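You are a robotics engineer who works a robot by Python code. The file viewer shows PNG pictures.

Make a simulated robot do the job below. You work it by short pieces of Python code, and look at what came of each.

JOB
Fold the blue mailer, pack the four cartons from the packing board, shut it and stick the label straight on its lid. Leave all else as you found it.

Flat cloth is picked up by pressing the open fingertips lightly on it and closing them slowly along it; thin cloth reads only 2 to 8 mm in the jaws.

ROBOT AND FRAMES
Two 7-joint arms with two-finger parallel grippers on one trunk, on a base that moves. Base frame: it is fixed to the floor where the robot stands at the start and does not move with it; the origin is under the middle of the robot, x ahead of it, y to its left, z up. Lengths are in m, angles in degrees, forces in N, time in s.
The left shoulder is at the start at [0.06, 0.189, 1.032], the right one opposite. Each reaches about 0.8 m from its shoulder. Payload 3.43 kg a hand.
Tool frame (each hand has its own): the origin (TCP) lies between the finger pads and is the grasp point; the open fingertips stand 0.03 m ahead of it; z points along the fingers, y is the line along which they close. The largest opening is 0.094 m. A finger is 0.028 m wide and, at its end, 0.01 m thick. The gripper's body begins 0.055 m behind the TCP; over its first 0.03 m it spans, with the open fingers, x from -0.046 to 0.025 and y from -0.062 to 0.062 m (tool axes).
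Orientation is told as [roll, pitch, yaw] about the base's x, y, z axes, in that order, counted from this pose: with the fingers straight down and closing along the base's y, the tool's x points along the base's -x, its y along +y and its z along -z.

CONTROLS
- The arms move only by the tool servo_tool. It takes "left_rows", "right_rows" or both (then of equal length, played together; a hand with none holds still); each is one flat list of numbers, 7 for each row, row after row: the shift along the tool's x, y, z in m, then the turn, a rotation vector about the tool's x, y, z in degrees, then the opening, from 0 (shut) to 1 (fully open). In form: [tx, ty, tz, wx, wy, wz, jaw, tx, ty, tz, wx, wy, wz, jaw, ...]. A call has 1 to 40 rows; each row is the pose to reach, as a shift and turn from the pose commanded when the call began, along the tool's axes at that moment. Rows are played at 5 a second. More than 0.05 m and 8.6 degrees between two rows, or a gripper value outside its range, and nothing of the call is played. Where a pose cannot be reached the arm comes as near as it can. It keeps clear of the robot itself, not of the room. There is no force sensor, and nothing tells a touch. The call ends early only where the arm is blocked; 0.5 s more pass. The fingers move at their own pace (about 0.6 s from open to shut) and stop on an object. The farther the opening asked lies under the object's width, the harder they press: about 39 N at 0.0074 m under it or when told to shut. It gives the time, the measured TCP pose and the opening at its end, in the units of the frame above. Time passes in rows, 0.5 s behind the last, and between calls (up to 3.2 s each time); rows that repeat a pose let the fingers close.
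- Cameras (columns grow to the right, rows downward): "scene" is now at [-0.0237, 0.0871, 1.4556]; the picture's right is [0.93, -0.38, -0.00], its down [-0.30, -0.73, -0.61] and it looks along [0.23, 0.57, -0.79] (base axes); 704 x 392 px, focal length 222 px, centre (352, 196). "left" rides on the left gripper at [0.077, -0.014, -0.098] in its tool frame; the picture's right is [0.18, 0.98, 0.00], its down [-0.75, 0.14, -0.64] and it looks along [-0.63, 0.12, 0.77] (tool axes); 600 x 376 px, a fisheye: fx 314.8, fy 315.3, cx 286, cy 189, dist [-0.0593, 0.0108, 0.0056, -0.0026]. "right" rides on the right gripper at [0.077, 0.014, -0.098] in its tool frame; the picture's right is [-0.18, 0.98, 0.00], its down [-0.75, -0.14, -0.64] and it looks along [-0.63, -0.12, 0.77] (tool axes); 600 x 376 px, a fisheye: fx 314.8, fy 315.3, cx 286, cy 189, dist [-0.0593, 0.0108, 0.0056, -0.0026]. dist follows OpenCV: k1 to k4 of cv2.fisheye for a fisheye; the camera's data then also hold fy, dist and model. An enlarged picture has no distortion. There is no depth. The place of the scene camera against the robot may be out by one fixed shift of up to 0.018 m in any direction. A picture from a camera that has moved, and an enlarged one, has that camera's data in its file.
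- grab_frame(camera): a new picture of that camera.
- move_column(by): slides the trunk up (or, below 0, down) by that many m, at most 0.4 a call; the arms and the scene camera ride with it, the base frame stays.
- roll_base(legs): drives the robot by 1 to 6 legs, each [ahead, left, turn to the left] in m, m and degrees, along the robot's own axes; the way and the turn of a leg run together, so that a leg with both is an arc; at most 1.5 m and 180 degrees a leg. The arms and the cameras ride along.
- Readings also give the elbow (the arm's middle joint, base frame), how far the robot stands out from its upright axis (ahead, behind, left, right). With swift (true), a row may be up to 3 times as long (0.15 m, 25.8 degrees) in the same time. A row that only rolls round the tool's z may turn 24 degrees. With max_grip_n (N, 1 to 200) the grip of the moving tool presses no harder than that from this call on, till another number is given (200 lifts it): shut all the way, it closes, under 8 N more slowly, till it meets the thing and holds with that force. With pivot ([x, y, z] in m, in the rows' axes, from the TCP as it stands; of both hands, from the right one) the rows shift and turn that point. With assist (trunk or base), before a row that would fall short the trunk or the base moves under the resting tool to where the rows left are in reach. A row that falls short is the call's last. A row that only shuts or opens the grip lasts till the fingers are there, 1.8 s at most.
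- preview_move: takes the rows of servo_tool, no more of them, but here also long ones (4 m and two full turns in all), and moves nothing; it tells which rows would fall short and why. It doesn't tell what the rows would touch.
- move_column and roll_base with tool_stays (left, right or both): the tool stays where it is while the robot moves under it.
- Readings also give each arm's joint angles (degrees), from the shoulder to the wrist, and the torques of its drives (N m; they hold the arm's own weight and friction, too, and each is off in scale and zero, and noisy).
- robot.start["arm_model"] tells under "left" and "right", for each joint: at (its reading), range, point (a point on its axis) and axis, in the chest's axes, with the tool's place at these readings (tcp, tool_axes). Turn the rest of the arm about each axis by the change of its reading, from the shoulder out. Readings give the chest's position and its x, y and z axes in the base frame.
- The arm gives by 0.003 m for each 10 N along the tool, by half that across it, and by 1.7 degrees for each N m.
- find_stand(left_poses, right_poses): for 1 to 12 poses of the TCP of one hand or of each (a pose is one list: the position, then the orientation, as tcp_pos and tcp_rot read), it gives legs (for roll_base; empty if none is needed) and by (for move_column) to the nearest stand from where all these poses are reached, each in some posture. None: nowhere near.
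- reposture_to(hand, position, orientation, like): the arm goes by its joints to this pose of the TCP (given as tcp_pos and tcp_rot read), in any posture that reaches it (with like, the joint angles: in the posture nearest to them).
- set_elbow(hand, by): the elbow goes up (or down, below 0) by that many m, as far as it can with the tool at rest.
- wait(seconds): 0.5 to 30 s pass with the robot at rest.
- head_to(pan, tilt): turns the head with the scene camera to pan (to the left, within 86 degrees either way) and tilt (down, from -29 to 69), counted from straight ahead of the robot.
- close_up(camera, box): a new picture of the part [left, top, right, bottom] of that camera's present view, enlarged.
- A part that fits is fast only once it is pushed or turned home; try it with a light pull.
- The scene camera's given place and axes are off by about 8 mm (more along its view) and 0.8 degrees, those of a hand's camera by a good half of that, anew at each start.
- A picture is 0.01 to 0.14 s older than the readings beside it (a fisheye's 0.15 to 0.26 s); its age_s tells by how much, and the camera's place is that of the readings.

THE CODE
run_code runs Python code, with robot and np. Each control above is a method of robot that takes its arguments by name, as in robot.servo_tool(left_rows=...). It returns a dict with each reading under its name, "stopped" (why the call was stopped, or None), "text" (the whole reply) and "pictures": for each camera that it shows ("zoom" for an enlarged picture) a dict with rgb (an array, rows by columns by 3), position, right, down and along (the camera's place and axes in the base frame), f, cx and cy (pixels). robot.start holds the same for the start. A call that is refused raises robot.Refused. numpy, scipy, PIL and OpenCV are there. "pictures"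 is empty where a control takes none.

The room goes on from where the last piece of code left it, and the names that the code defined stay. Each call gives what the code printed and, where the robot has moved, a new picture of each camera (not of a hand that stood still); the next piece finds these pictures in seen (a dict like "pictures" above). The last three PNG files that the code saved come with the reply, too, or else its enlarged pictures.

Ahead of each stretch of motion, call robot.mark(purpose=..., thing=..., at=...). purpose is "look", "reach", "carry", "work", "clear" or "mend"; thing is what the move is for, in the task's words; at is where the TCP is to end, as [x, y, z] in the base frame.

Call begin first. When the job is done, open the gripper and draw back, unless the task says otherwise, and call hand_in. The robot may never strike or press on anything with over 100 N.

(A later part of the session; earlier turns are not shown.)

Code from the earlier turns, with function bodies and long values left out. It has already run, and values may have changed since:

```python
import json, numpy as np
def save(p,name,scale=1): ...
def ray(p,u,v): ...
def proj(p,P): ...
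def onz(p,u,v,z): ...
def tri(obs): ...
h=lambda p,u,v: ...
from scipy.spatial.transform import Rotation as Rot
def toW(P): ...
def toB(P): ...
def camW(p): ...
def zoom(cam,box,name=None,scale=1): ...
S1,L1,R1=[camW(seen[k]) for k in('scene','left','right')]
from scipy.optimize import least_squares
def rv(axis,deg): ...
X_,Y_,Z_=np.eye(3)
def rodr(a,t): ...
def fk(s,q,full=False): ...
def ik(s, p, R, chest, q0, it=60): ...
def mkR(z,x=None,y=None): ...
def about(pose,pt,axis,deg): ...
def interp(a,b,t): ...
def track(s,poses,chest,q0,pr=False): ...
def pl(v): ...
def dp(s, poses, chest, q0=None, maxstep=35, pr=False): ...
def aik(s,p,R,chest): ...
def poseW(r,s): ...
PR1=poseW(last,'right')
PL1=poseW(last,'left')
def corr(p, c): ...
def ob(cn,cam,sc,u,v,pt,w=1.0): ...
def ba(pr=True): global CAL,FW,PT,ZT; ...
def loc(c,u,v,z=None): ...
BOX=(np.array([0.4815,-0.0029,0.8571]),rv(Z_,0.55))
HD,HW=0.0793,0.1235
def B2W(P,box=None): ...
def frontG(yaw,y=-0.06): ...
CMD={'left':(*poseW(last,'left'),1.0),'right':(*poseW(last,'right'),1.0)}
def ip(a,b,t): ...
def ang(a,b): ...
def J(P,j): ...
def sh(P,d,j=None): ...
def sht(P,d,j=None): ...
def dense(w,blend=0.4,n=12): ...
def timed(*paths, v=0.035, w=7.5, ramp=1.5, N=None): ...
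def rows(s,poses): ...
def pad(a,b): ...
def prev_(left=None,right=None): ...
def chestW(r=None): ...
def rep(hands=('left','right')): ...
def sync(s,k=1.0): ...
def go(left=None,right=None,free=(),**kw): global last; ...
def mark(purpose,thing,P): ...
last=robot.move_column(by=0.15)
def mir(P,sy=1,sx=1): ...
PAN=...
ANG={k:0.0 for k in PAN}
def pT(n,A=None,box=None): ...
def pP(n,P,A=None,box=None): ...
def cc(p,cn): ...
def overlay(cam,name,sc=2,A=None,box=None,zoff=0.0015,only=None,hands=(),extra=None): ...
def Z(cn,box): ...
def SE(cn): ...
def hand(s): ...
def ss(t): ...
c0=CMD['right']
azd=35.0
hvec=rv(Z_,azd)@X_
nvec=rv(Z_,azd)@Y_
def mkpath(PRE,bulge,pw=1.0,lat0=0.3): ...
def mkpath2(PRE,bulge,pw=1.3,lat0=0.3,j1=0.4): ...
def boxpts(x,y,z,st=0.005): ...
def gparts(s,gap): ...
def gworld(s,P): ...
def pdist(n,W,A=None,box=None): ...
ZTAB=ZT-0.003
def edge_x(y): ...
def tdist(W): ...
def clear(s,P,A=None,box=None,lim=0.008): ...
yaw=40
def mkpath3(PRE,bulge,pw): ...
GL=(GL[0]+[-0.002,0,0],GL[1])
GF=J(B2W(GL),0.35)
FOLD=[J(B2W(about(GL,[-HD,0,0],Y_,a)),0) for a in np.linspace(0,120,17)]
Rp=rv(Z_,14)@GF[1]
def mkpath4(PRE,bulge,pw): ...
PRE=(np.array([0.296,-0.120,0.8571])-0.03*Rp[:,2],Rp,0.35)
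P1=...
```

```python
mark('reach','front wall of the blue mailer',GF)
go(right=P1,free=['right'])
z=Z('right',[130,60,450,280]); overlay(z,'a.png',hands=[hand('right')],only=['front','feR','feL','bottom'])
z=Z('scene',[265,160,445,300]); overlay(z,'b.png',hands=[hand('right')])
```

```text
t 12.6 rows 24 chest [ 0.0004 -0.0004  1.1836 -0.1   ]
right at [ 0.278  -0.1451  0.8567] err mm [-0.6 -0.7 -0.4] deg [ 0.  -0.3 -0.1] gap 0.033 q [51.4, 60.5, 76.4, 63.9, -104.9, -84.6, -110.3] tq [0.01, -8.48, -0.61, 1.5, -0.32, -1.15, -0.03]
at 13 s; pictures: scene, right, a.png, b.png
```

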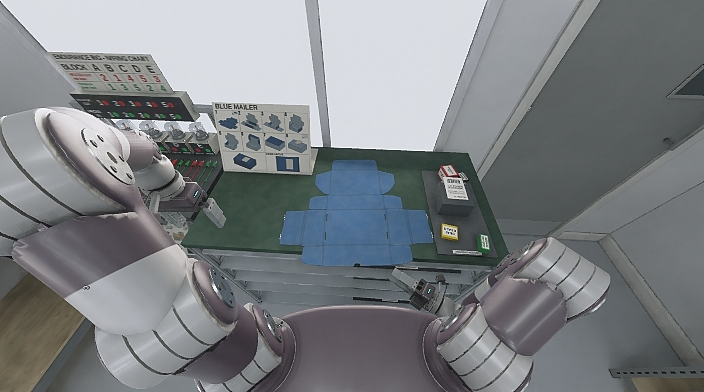

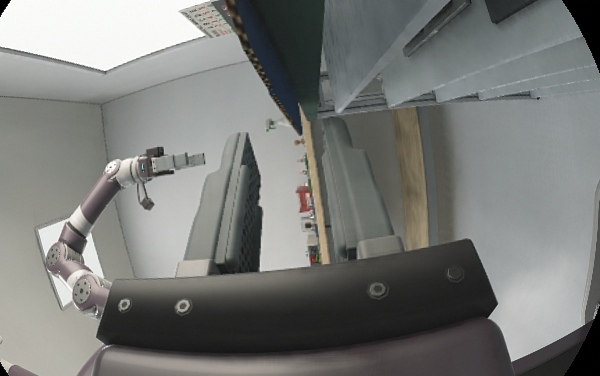

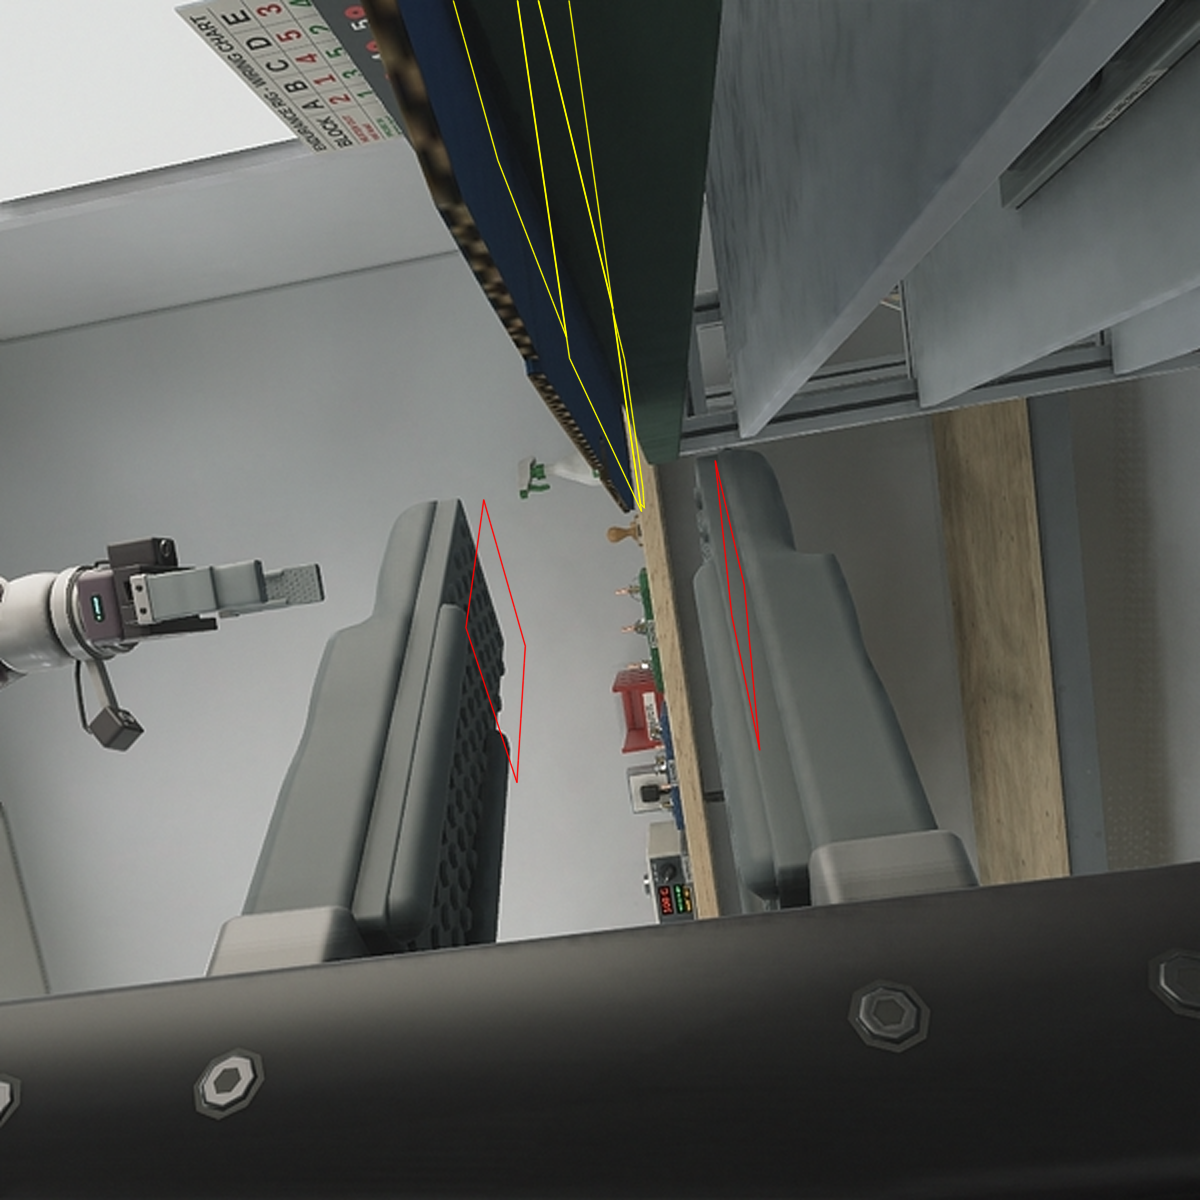

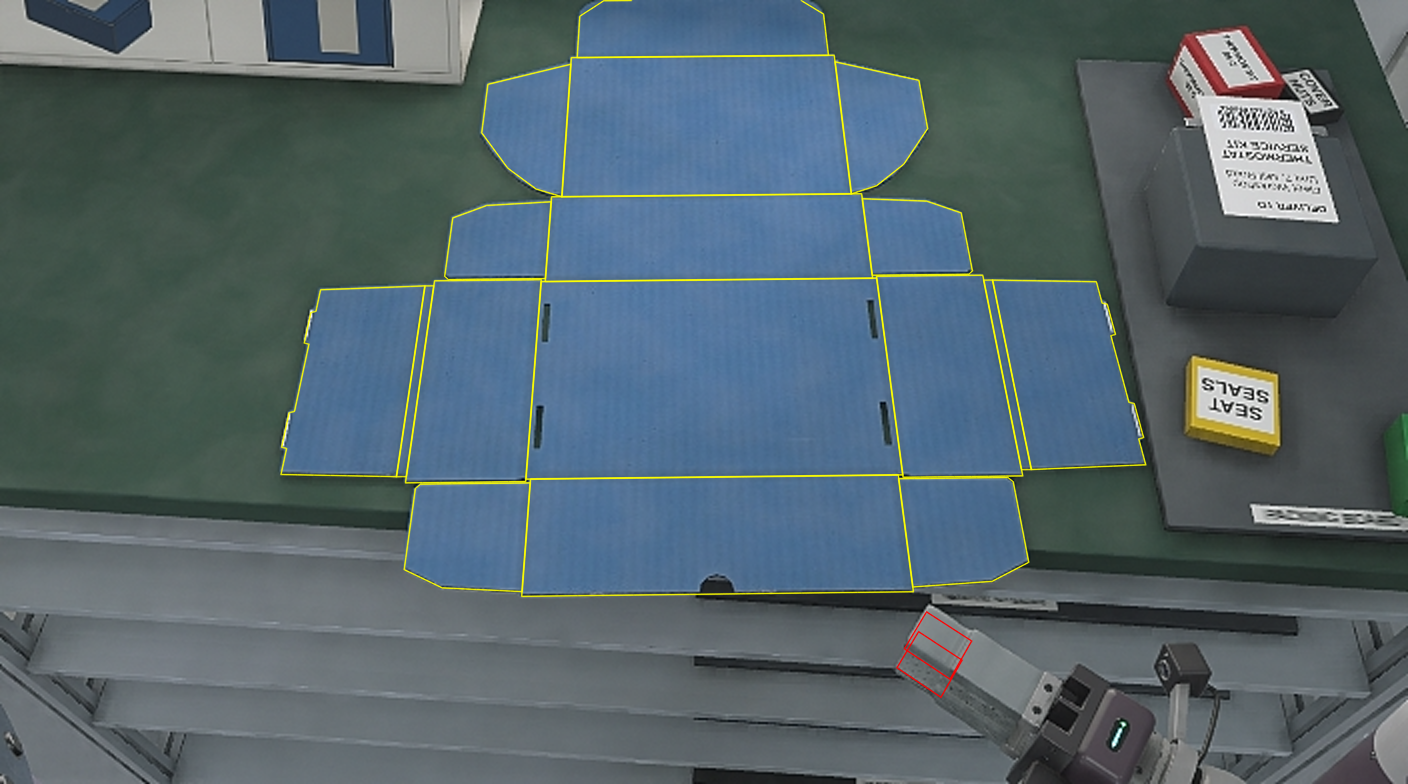

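```python
MOUNT={}
for s,c,P in(('right',R1,PR1),('left',L1,PL1)):
    q=cc(c,s); MOUNT[s]=(P[1].T@(q['position']-P[0]),P[1].T@np.stack([q['right'],q['down'],q['along']],1))
def best(s,use_cmd=True):
    M=poseW(last,s)
    return M
def cc2(p,cn,P=None):
    if cn=='scene': return cc(p,cn)
    P=P or best(cn); q=dict(p); q['position']=P[0]+P[1]@MOUNT[cn][0]; q['right'],q['down'],q['along']=(P[1]@MOUNT[cn][1]).T; return q
def Z(cn,box): return cc2(zoom(cn,box),cn)
def SE(cn): return cc2(camW(seen[cn]),cn)
zrr=Z('right',[130,60,450,280]); overlay(zrr,'a.png',hands=[hand('right')],only=['front','feR','feL','bottom'])
def onplane(p,u,v,pt,n):
    o,d=ray(p,u,v); return o+d*((np.asarray(pt)-o)@n)/(d@n)
print('wall corner top',onplane(zrr,527/2,375/2,B2W([-0.158,0,0]),BOX[1][:,0]), 'far', onplane(zrr,622/2,510/2,B2W([0,0.1205,0]),BOX[1][:,1]))
print('ear chamfer top',onplane(zrr,437/2,208/2,B2W([0,-0.170,0]),BOX[1][:,1]),'bottom',onplane(zrr,462/2,205/2,B2W([0,-0.170,0]),BOX[1][:,1]))
print('table top edge',[onplane(zrr,u/2,v/2,[0.3636,0,0],np.array([1,-0.0855,0])) for u,v in((478,0),(560,210),(625,400))])
zB1=Z('scene',[415,160,495,215]); save(zB1,'b.png',2)
zB2=Z('scene',[420,205,500,262]); save(zB2,'c.png',2)
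```

```text
wall corner top [ 0.3246 -0.1148  0.8629] far [0.3222 0.1161 0.863 ]
ear chamfer top [ 0.3271 -0.1744  0.8615] bottom [ 0.3269 -0.1744  0.8591]
table top edge [array([ 0.3494, -0.1663,  0.8557]), array([ 0.3554, -0.0956,  0.8554]), array([0.3813, 0.2065, 0.8585])]
at 13 s; pictures: a.png, b.png, c.png
```

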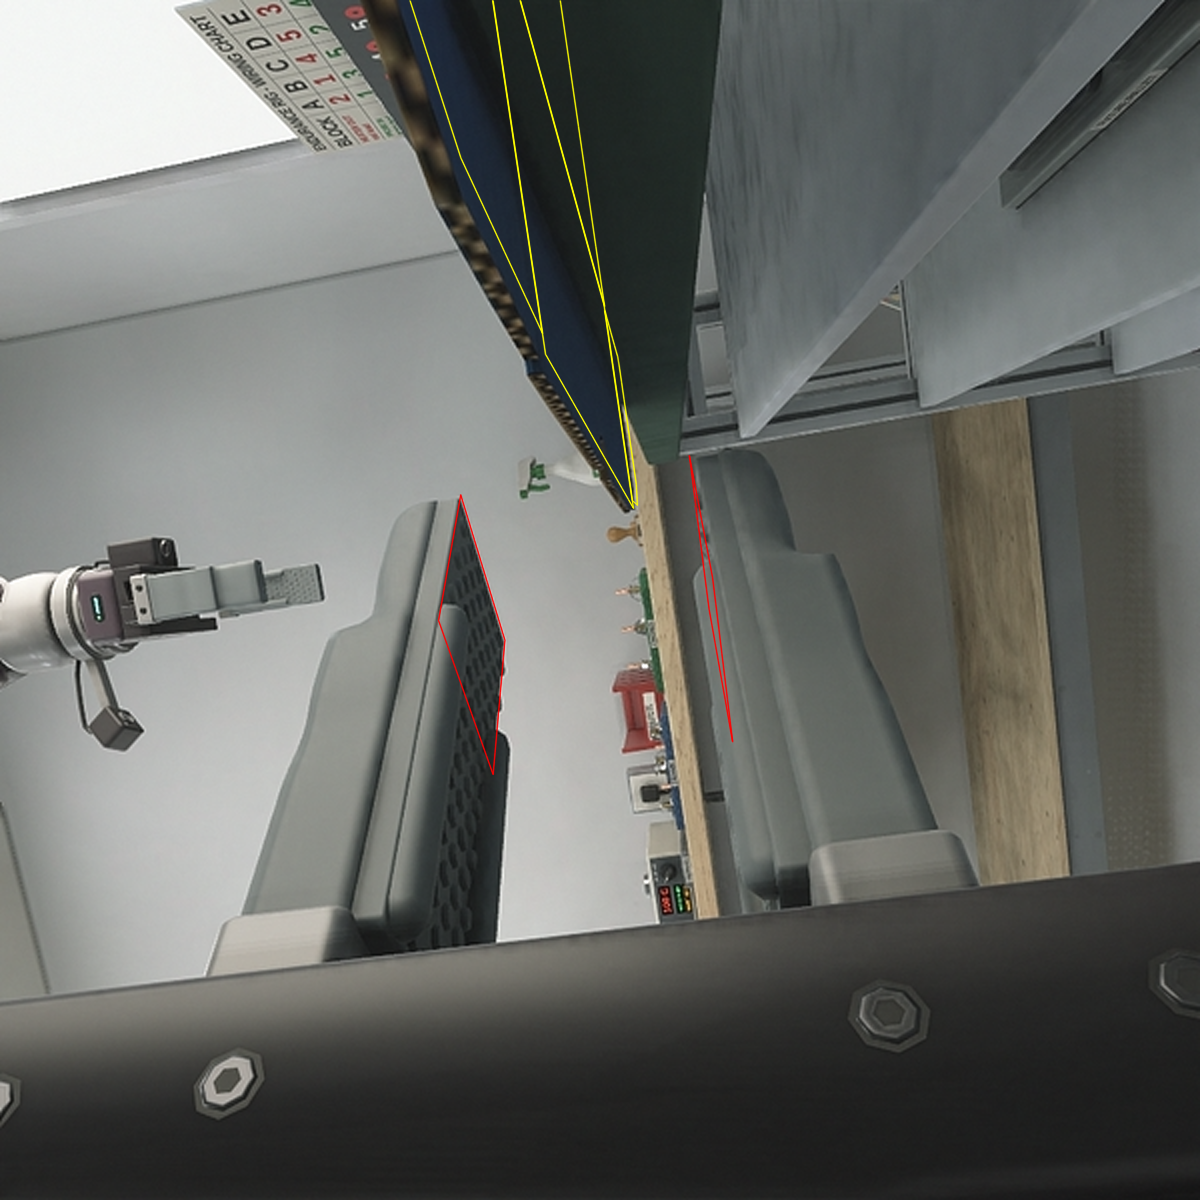

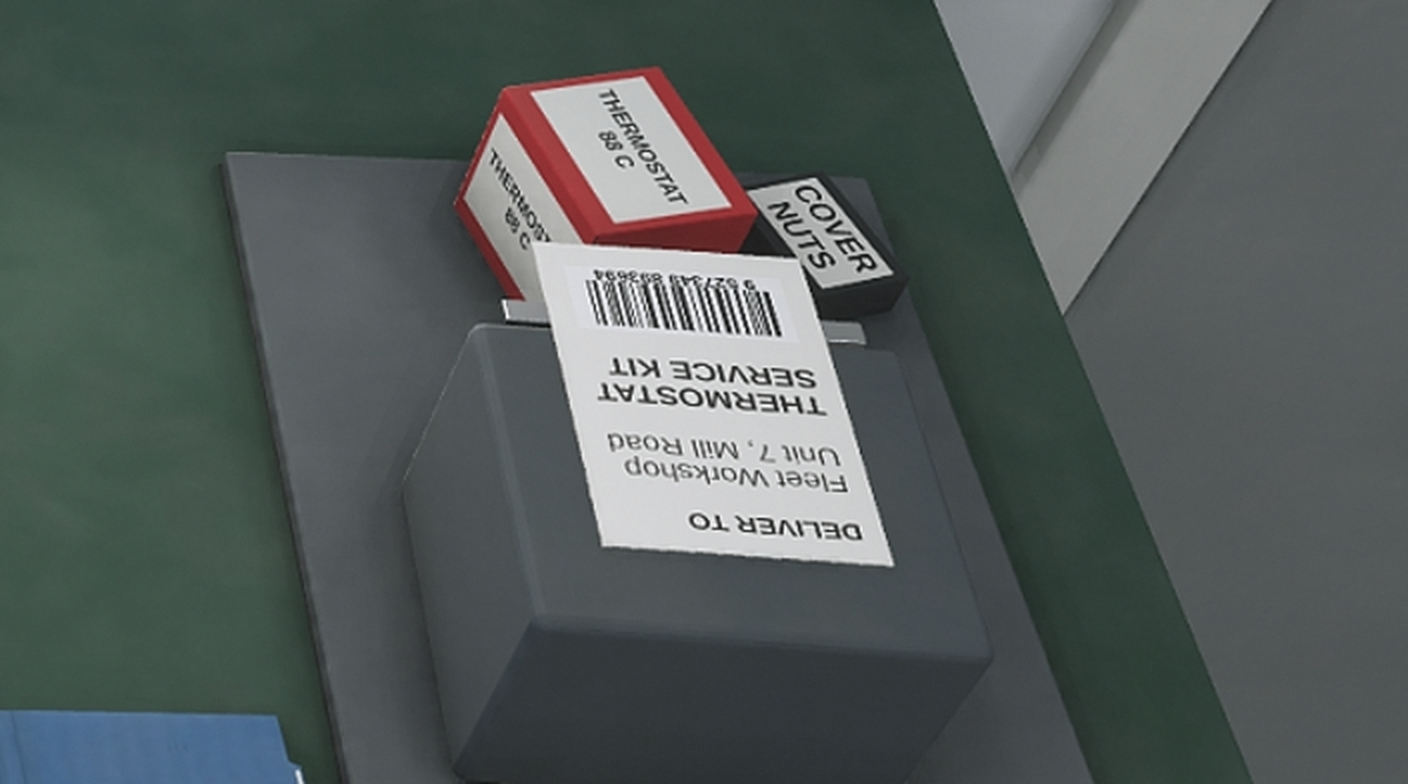

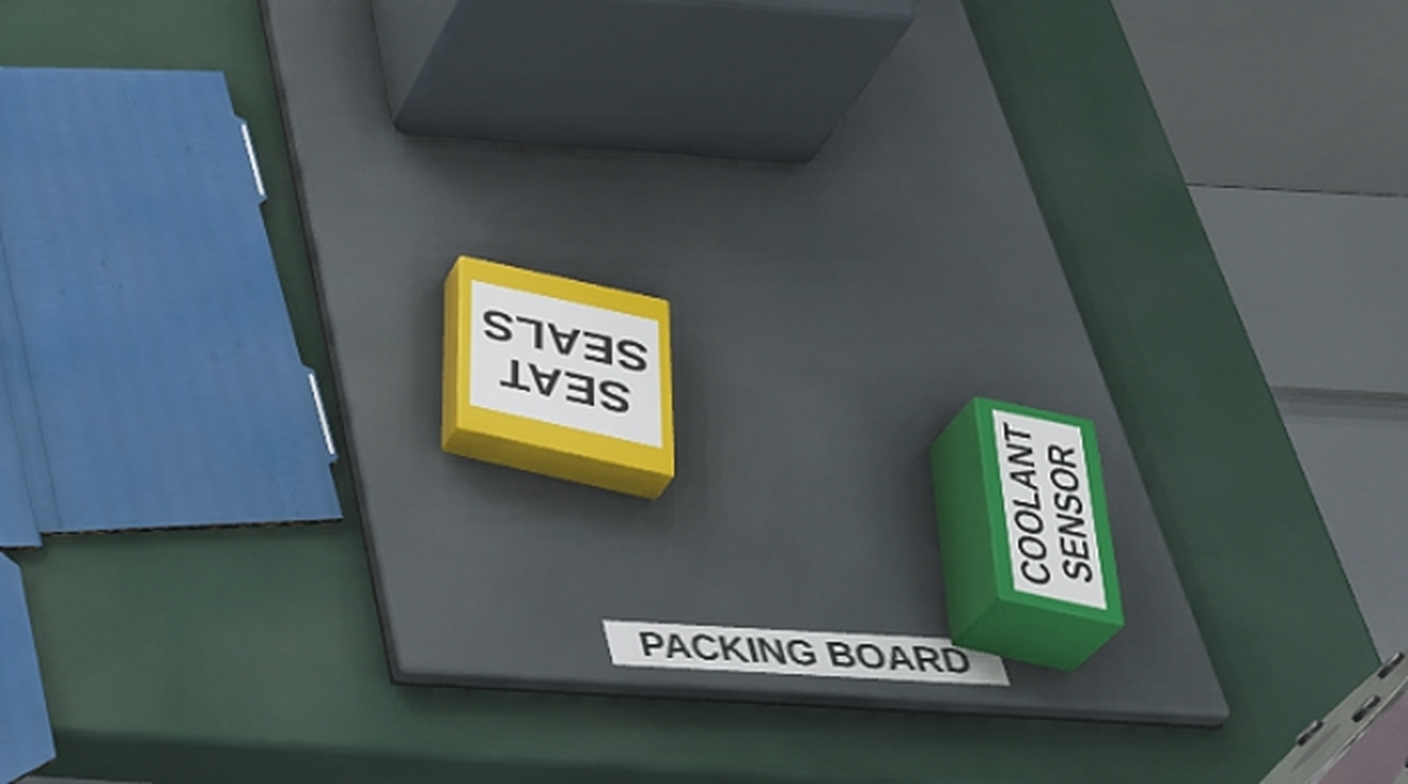

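```python
BOX=(np.array([0.4815,-0.0029,0.8570]),rv(Z_,0.55)); ZTAB=0.8557
def fw(a,j,dz=0): return sh(J(B2W(about(GL,[-HD,0,0],Y_,a)),j),[0,0,dz])
IN=timed(dense([CMD['right'],fw(3,0.22)]),v=0.018,w=4)
print([clear('right',P,lim=0.004) for P in IN])
ok=go(right=IN+[fw(3,0.0)]*2)
if ok and last['right_finger_gap']>0.0005:
    mark('work','front wall of the blue mailer',fw(90,0))
    F1=timed([fw(a,0,0.001*min(1,(a-3)/40)) for a in np.linspace(3,112,40)],w=7)
    F2=timed([fw(a,0,0.001) for a in np.linspace(112,90,10)],w=7)
    go(right=F1+F2)
    ANG['front']=90
z=Z('scene',[265,150,445,280]); overlay(z,'b.png',hands=[hand('right')])
```

```text
['', '', '', '', '', '']
t 14.9 rows 8 chest [ 0.0006  0.      1.1836 -0.1   ]
right at [ 0.321  -0.0886  0.862 ] err mm [0.1 0.1 0.7] deg [-0.1 -0.2  0.2] gap 0.0064 q [17.7, 58.4, 81.7, 68.9, -60.7, -102.9, -113.2] tq [-0.26, -6.67, -0.52, 1.11, -0.35, -0.61, -0.03]
t 20.0 rows 23 chest [ 0.0004  0.0011  1.1831 -0.1   ]
right at [ 0.4046 -0.088   0.9406] err mm [ 1.6 -0.   0.4] deg [ 0.1 -0.1  0.4] gap 0.0064 q [5.5, 40.5, 18.6, 108.9, -109.7, -42.9, 17.6] tq [0.2, -10.21, -3.81, -0.53, -0.04, 0.07, 0.04]
at 20 s; pictures: scene, right, b.png
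```

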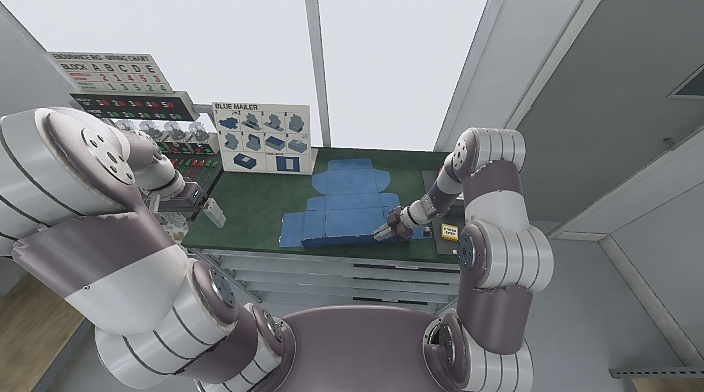

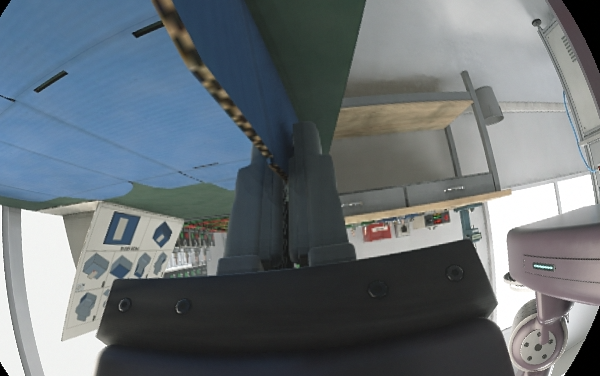

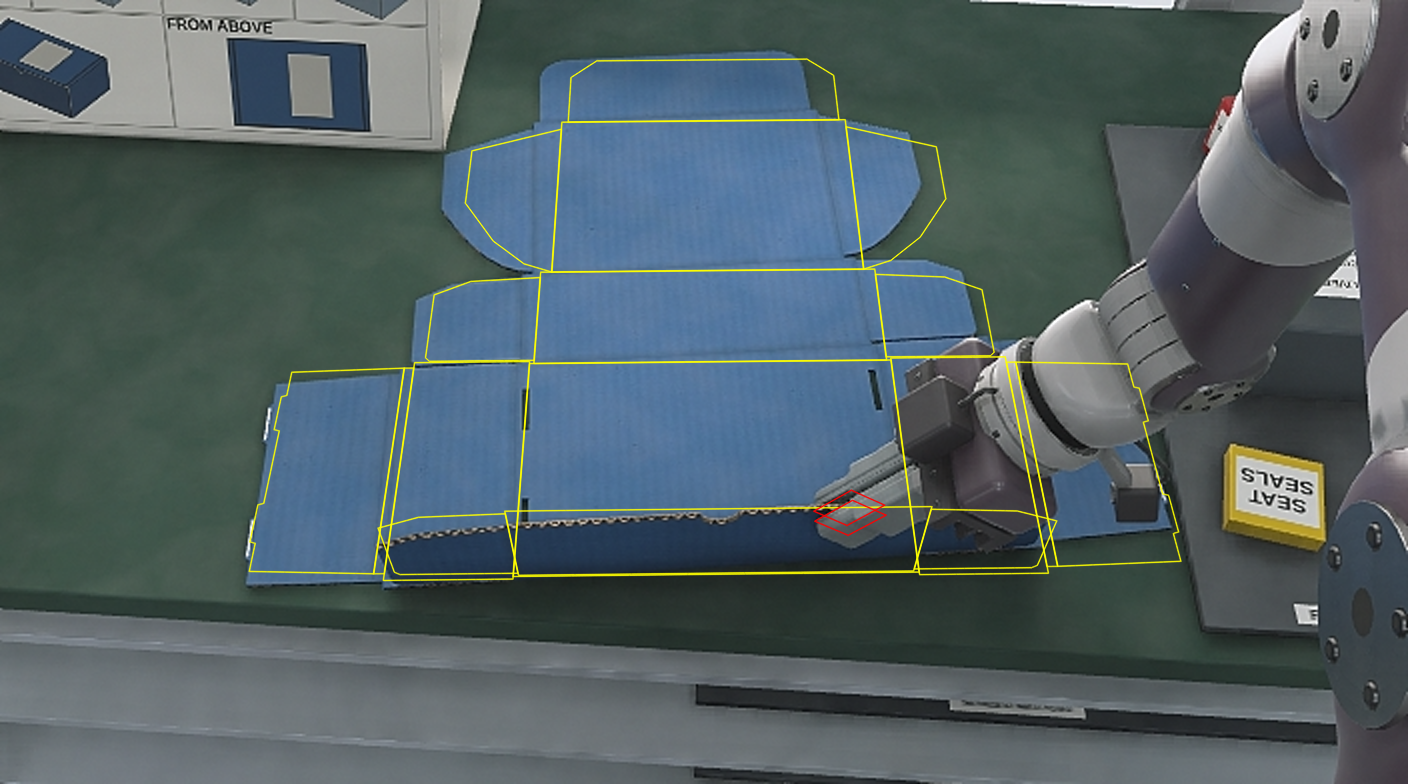

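```python
zs_=Z('scene',[275,150,435,255]); save(zs_,'a.png',2)
zr_=Z('right',[60,0,380,270]); save(zr_,'b.png',2)
zs2=Z('scene',[295,150,345,200]); save(zs2,'c.png',2)
```

```text
at 20 s; pictures: a.png, b.png, c.png
```

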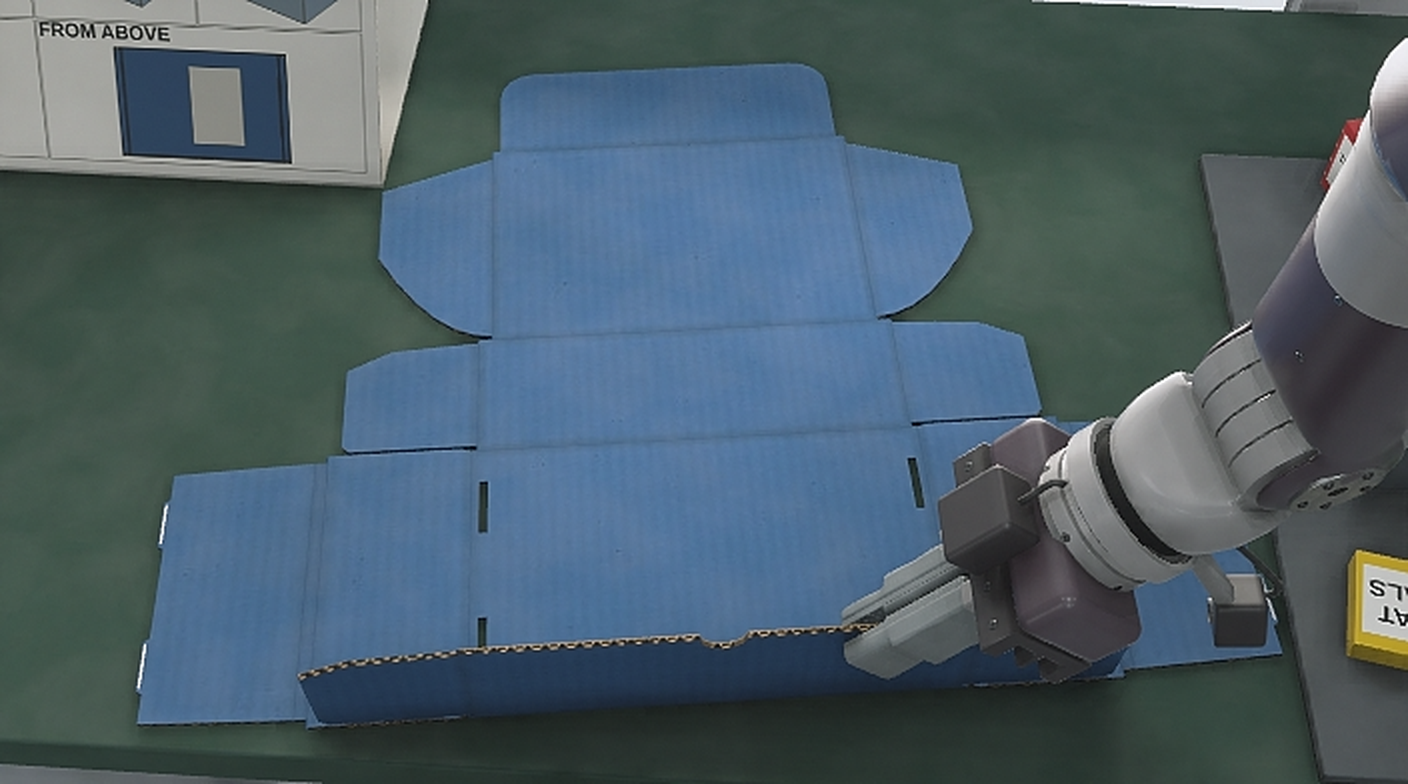

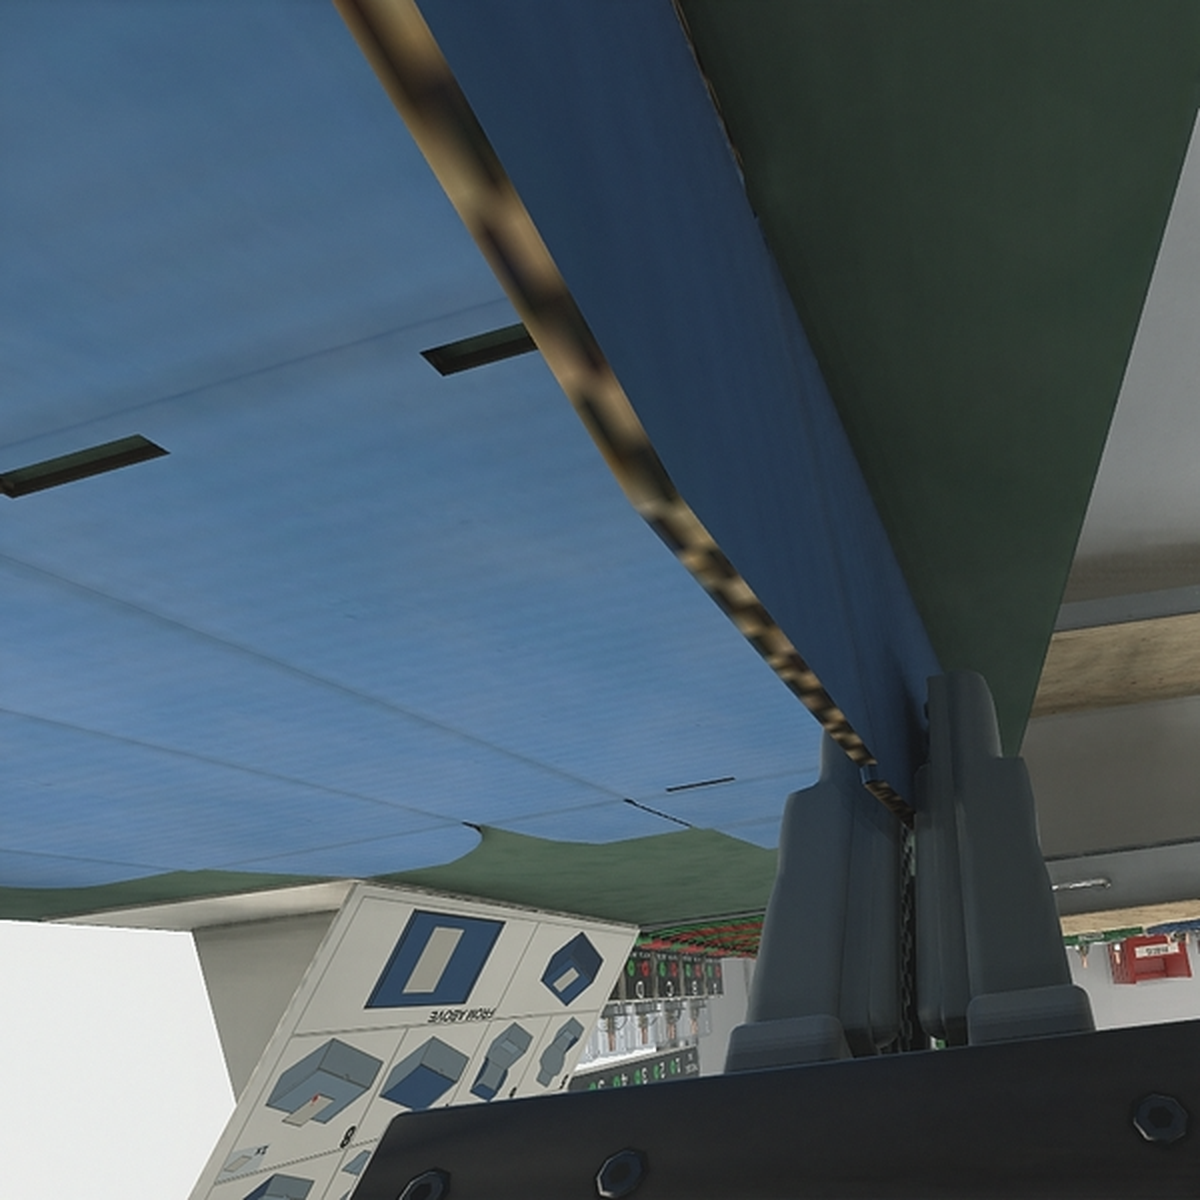

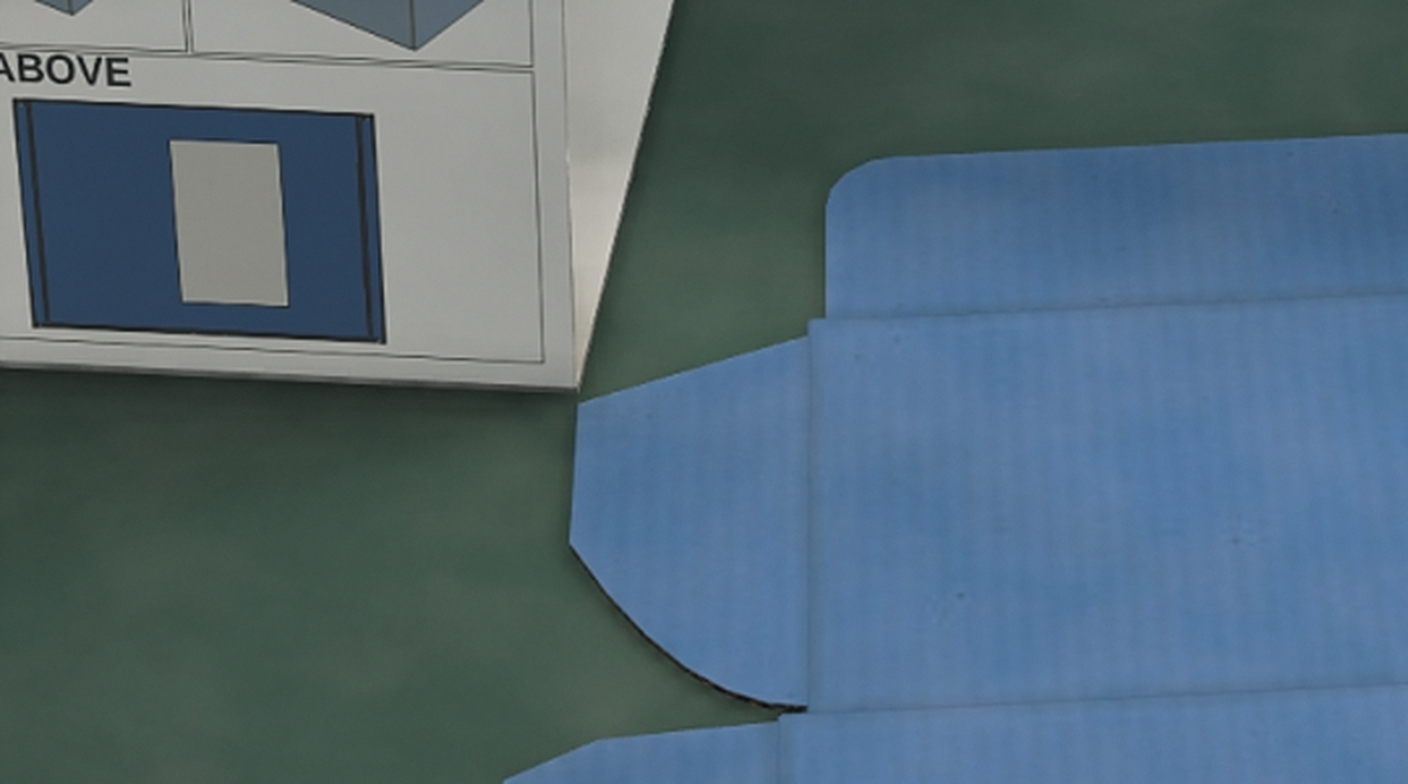

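```python
def fit(obs,free=(),dof='xyw',setit=True,pri=30,zoff=None):
    # obs: (cam,scale,u,v,panel,(x,y[,z]))
    global BOX
    ax={'x':0,'y':1,'z':2,'r':3,'p':4,'w':5}; idx=[ax[c] for c in dof]
    def un(x):
        d=np.zeros(6); d[idx]=x[:len(idx)]; A=dict(ANG)
        for n,a in zip(free,x[len(idx):]): A[n]=ANG[n]+a
        return (BOX[0]+d[:3]*1e-3,Rot.from_rotvec(np.radians(d[3:])).as_matrix()@BOX[1]),A
    def res(x):
        b,A=un(x); o=[]
        for cam,sc,u,v,n,P in obs:
            X=pP(n,[P[0],P[1],P[2] if len(P)>2 else 0.0012],A,b); oo,d=ray(cam,u/sc,v/sc); o.append(((X-oo)-d*((X-oo)@d))*1e3)
        return np.r_[np.concatenate(o),x/pri]
    s=least_squares(res,np.zeros(len(idx)+len(free)),loss='soft_l1',f_scale=1.5); b,A=un(s.x)
    e=np.linalg.norm(res(s.x)[:3*len(obs)].reshape(-1,3),axis=1)
    print('box',b[0],'rpy',Rot.from_matrix(b[1]).as_euler('xyz',degrees=True).round(1),{n:round(A[n],1) for n in free},'res mm',e.round(1))
    if setit: BOX=b; ANG.update(A)
    return b,A
o=[(zs_,2,477,449,'bottom',(.0805,.1205)),(zs_,2,912,424,'bottom',(.0805,-.1205)),(zs_,2,478,533,'bottom',(.026,.119)),(zs_,2,488,481,'bottom',(.059,.114)),(zs_,2,908,458,'bottom',(.059,-.114)),(zs_,2,924,507,'bottom',(.026,-.119)),
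 (zs_,2,495,152,'lid',(.314,.1125)),(zs_,2,843,136,'lid',(.314,-.1125)),(zs_,2,492,337,'lid',(.160,.1125)),(zs_,2,878,318,'lid',(.160,-.1125)),
 (zs_,2,137,723,'inL',(-.074,.2845)),(zs_,2,174,476,'inL',(.074,.2845)),(zs_,2,306,726,'outL',(-.081,.202)),(zs_,2,1282,654,'inR',(-.074,-.2845)),
 (zs_,2,478,647,'front',(-.158,.1205)),(zs_,2,700,635,'front',(-.158,.011)),(zs_,2,748,632,'front',(-.158,-.011)),(zs_,2,299,676,'feL',(-.140,.195)),
 (zr_,2,170,452,'bottom',(.026,-.114)),(zr_,2,419,352,'bottom',(-.026,-.119)),(zr_,2,735,777,'bottom',(.026,.119)),(zr_,2,626,800,'bottom',(.0805,.1205)),(zr_,2,864,781,'front',(-.158,-.1205)),(zr_,2,632,498,'feR',(-.152,-.170))]
fit(o,['front','back','lid','outL','outR','feL','feR'],'xyzrpw');
c=CMD['right']; go(right=[sh(c,[0,0,0],0.3)]*2)
z=Z('scene',[275,150,435,255]); overlay(z,'a.png',hands=[hand('right')])
zr_=Z('right',[60,0,380,270]); overlay(zr_,'b.png',only=['front','feR','bottom'])
```

```text
box [0.4841 0.0011 0.8617] rpy [0.1 0.2 3.7] {'front': np.float64(84.4), 'back': np.float64(-0.1), 'lid': np.float64(-0.0), 'outL': np.float64(0.1), 'outR': np.float64(0.1), 'feL': np.float64(-0.3), 'feR': np.float64(-1.3)} res mm [0.3 1.1 0.2 0.1 0.6 1.1 1.1 0.5 0.2 0.2 2.2 0.9 1.7 2.3 9.8 0.2 0.1 1.3 3.7 2.7 2.3 2.6 1.8 0.9]
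t 21.4 rows 2 chest [ 0.0007  0.0009  1.1832 -0.1   ]
right at [ 0.4031 -0.0881  0.9407] err mm [ 0.1 -0.2  0.5] deg [ 0.  -0.1 -0.2] gap 0.0283 q [5.4, 40.3, 19.1, 109.0, -108.9, -42.6, 17.2] tq [-0.23, -12.17, -4.92, -1.11, 0.11, -0.79, -0.07]
at 21 s; pictures: scene, right, a.png, b.png
```

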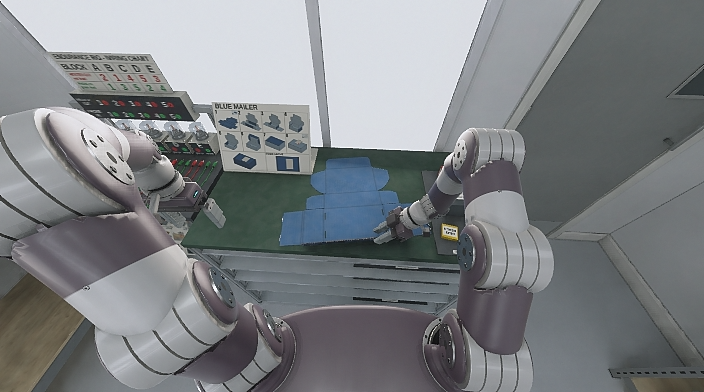

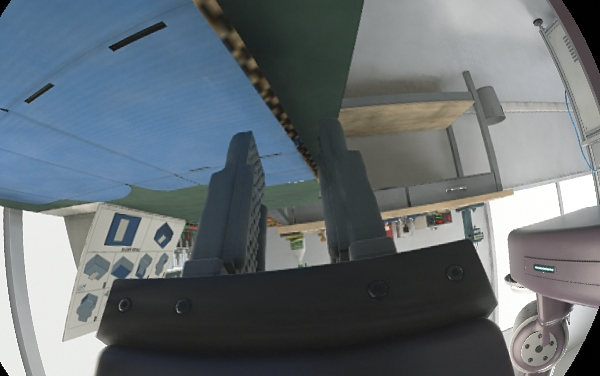

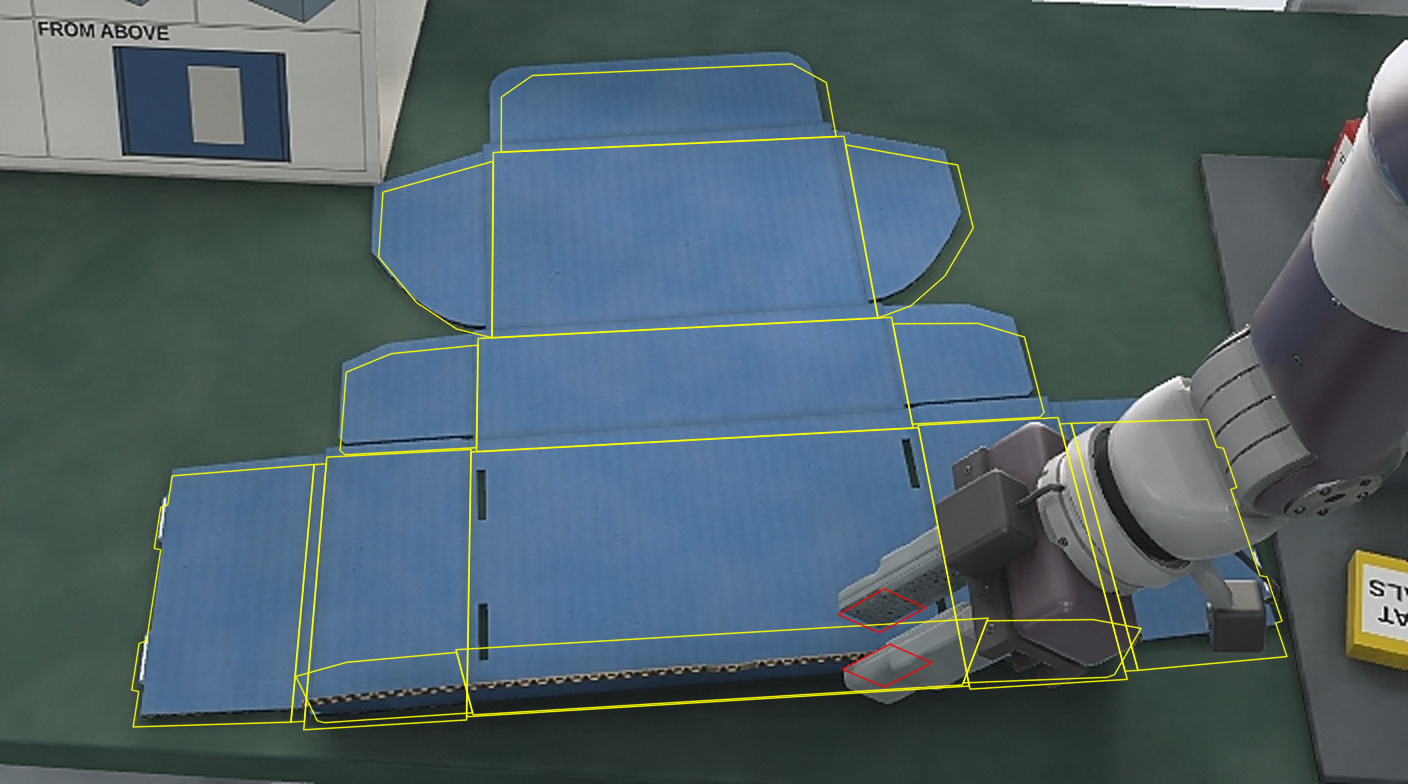

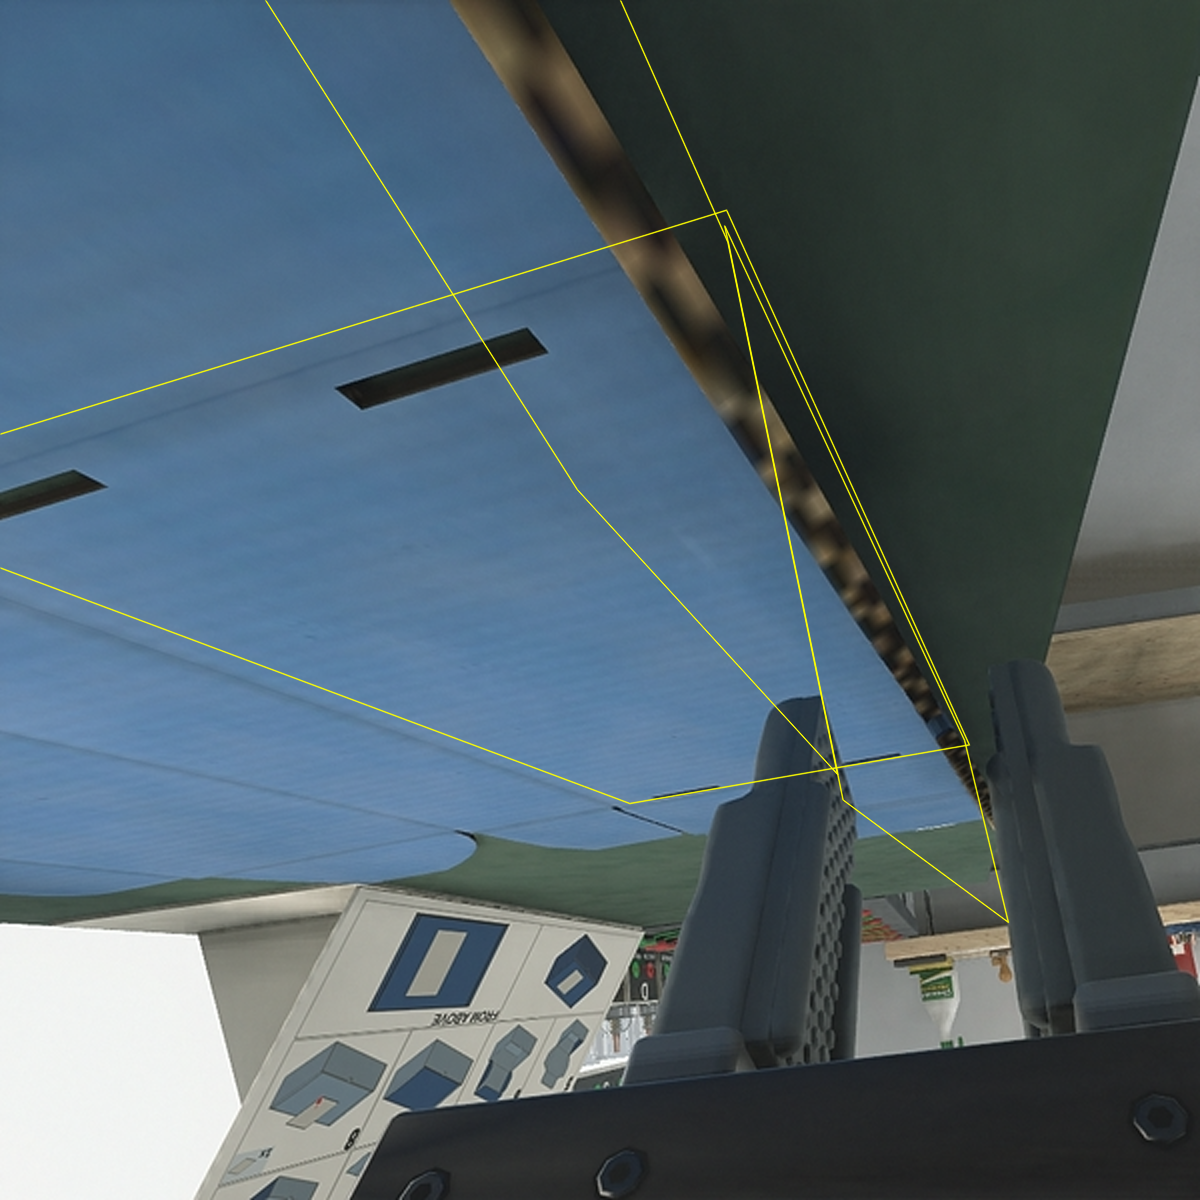

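```python
zs_=z; save(zs_,'a.png',2)
o=[(zs_,2,473,437,'bottom',(.0805,.1205)),(zs_,2,905,405,'bottom',(.0805,-.1205)),(zs_,2,477,520,'bottom',(.026,.119)),(zs_,2,486,470,'bottom',(.059,.114)),(zs_,2,902,439,'bottom',(.059,-.114)),(zs_,2,919,487,'bottom',(.026,-.119)),
 (zs_,2,484,145,'lid',(.314,.1125)),(zs_,2,832,123,'lid',(.314,-.1125)),(zs_,2,486,327,'lid',(.160,.1125)),(zs_,2,872,300,'lid',(.160,-.1125)),
 (zs_,2,141,714,'inL',(-.074,.2845)),(zs_,2,172,469,'inL',(.074,.2845)),
 (zs_,2,470,683,'front',(-.158,.1205)),(zs_,2,700,665,'front',(-.158,.011)),
 (zr_,2,108,487,'bottom',(.026,-.114)),(zr_,2,335,388,'bottom',(-.026,-.119)),(zr_,2,549,352,'bottom',(-.059,-.114)),(zr_,2,720,786,'bottom',(.026,.119)),(zr_,2,613,808,'bottom',(.0805,.1205)),(zr_,2,925,722,'front',(-.158,-.1205)),(zr_,2,720,420,'feR',(-.152,-.170))]
ANG['front']=65
fit(o,['front','back','lid','outL','feR'],'xyzrpw');
print(clear('right',(*poseW(last,'right'),0.3)))
zs2=Z('scene',[295,150,345,200]); save(zs2,'c.png',2)
```

```text
box [0.4936 0.0023 0.8632] rpy [-0.4 -0.3  4.6] {'front': np.float64(68.6), 'back': np.float64(-0.8), 'lid': np.float64(-0.4), 'outL': np.float64(0.0), 'feR': np.float64(-0.8)} res mm [0.3 1.1 0.7 0.9 0.5 1.  0.3 0.5 0.3 1.2 3.  1.1 5.7 0.9 2.3 1.3 1.2 0.7 1.  3.7 0.8]
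f+/front:0.1
at 21 s; pictures: a.png, c.png
```

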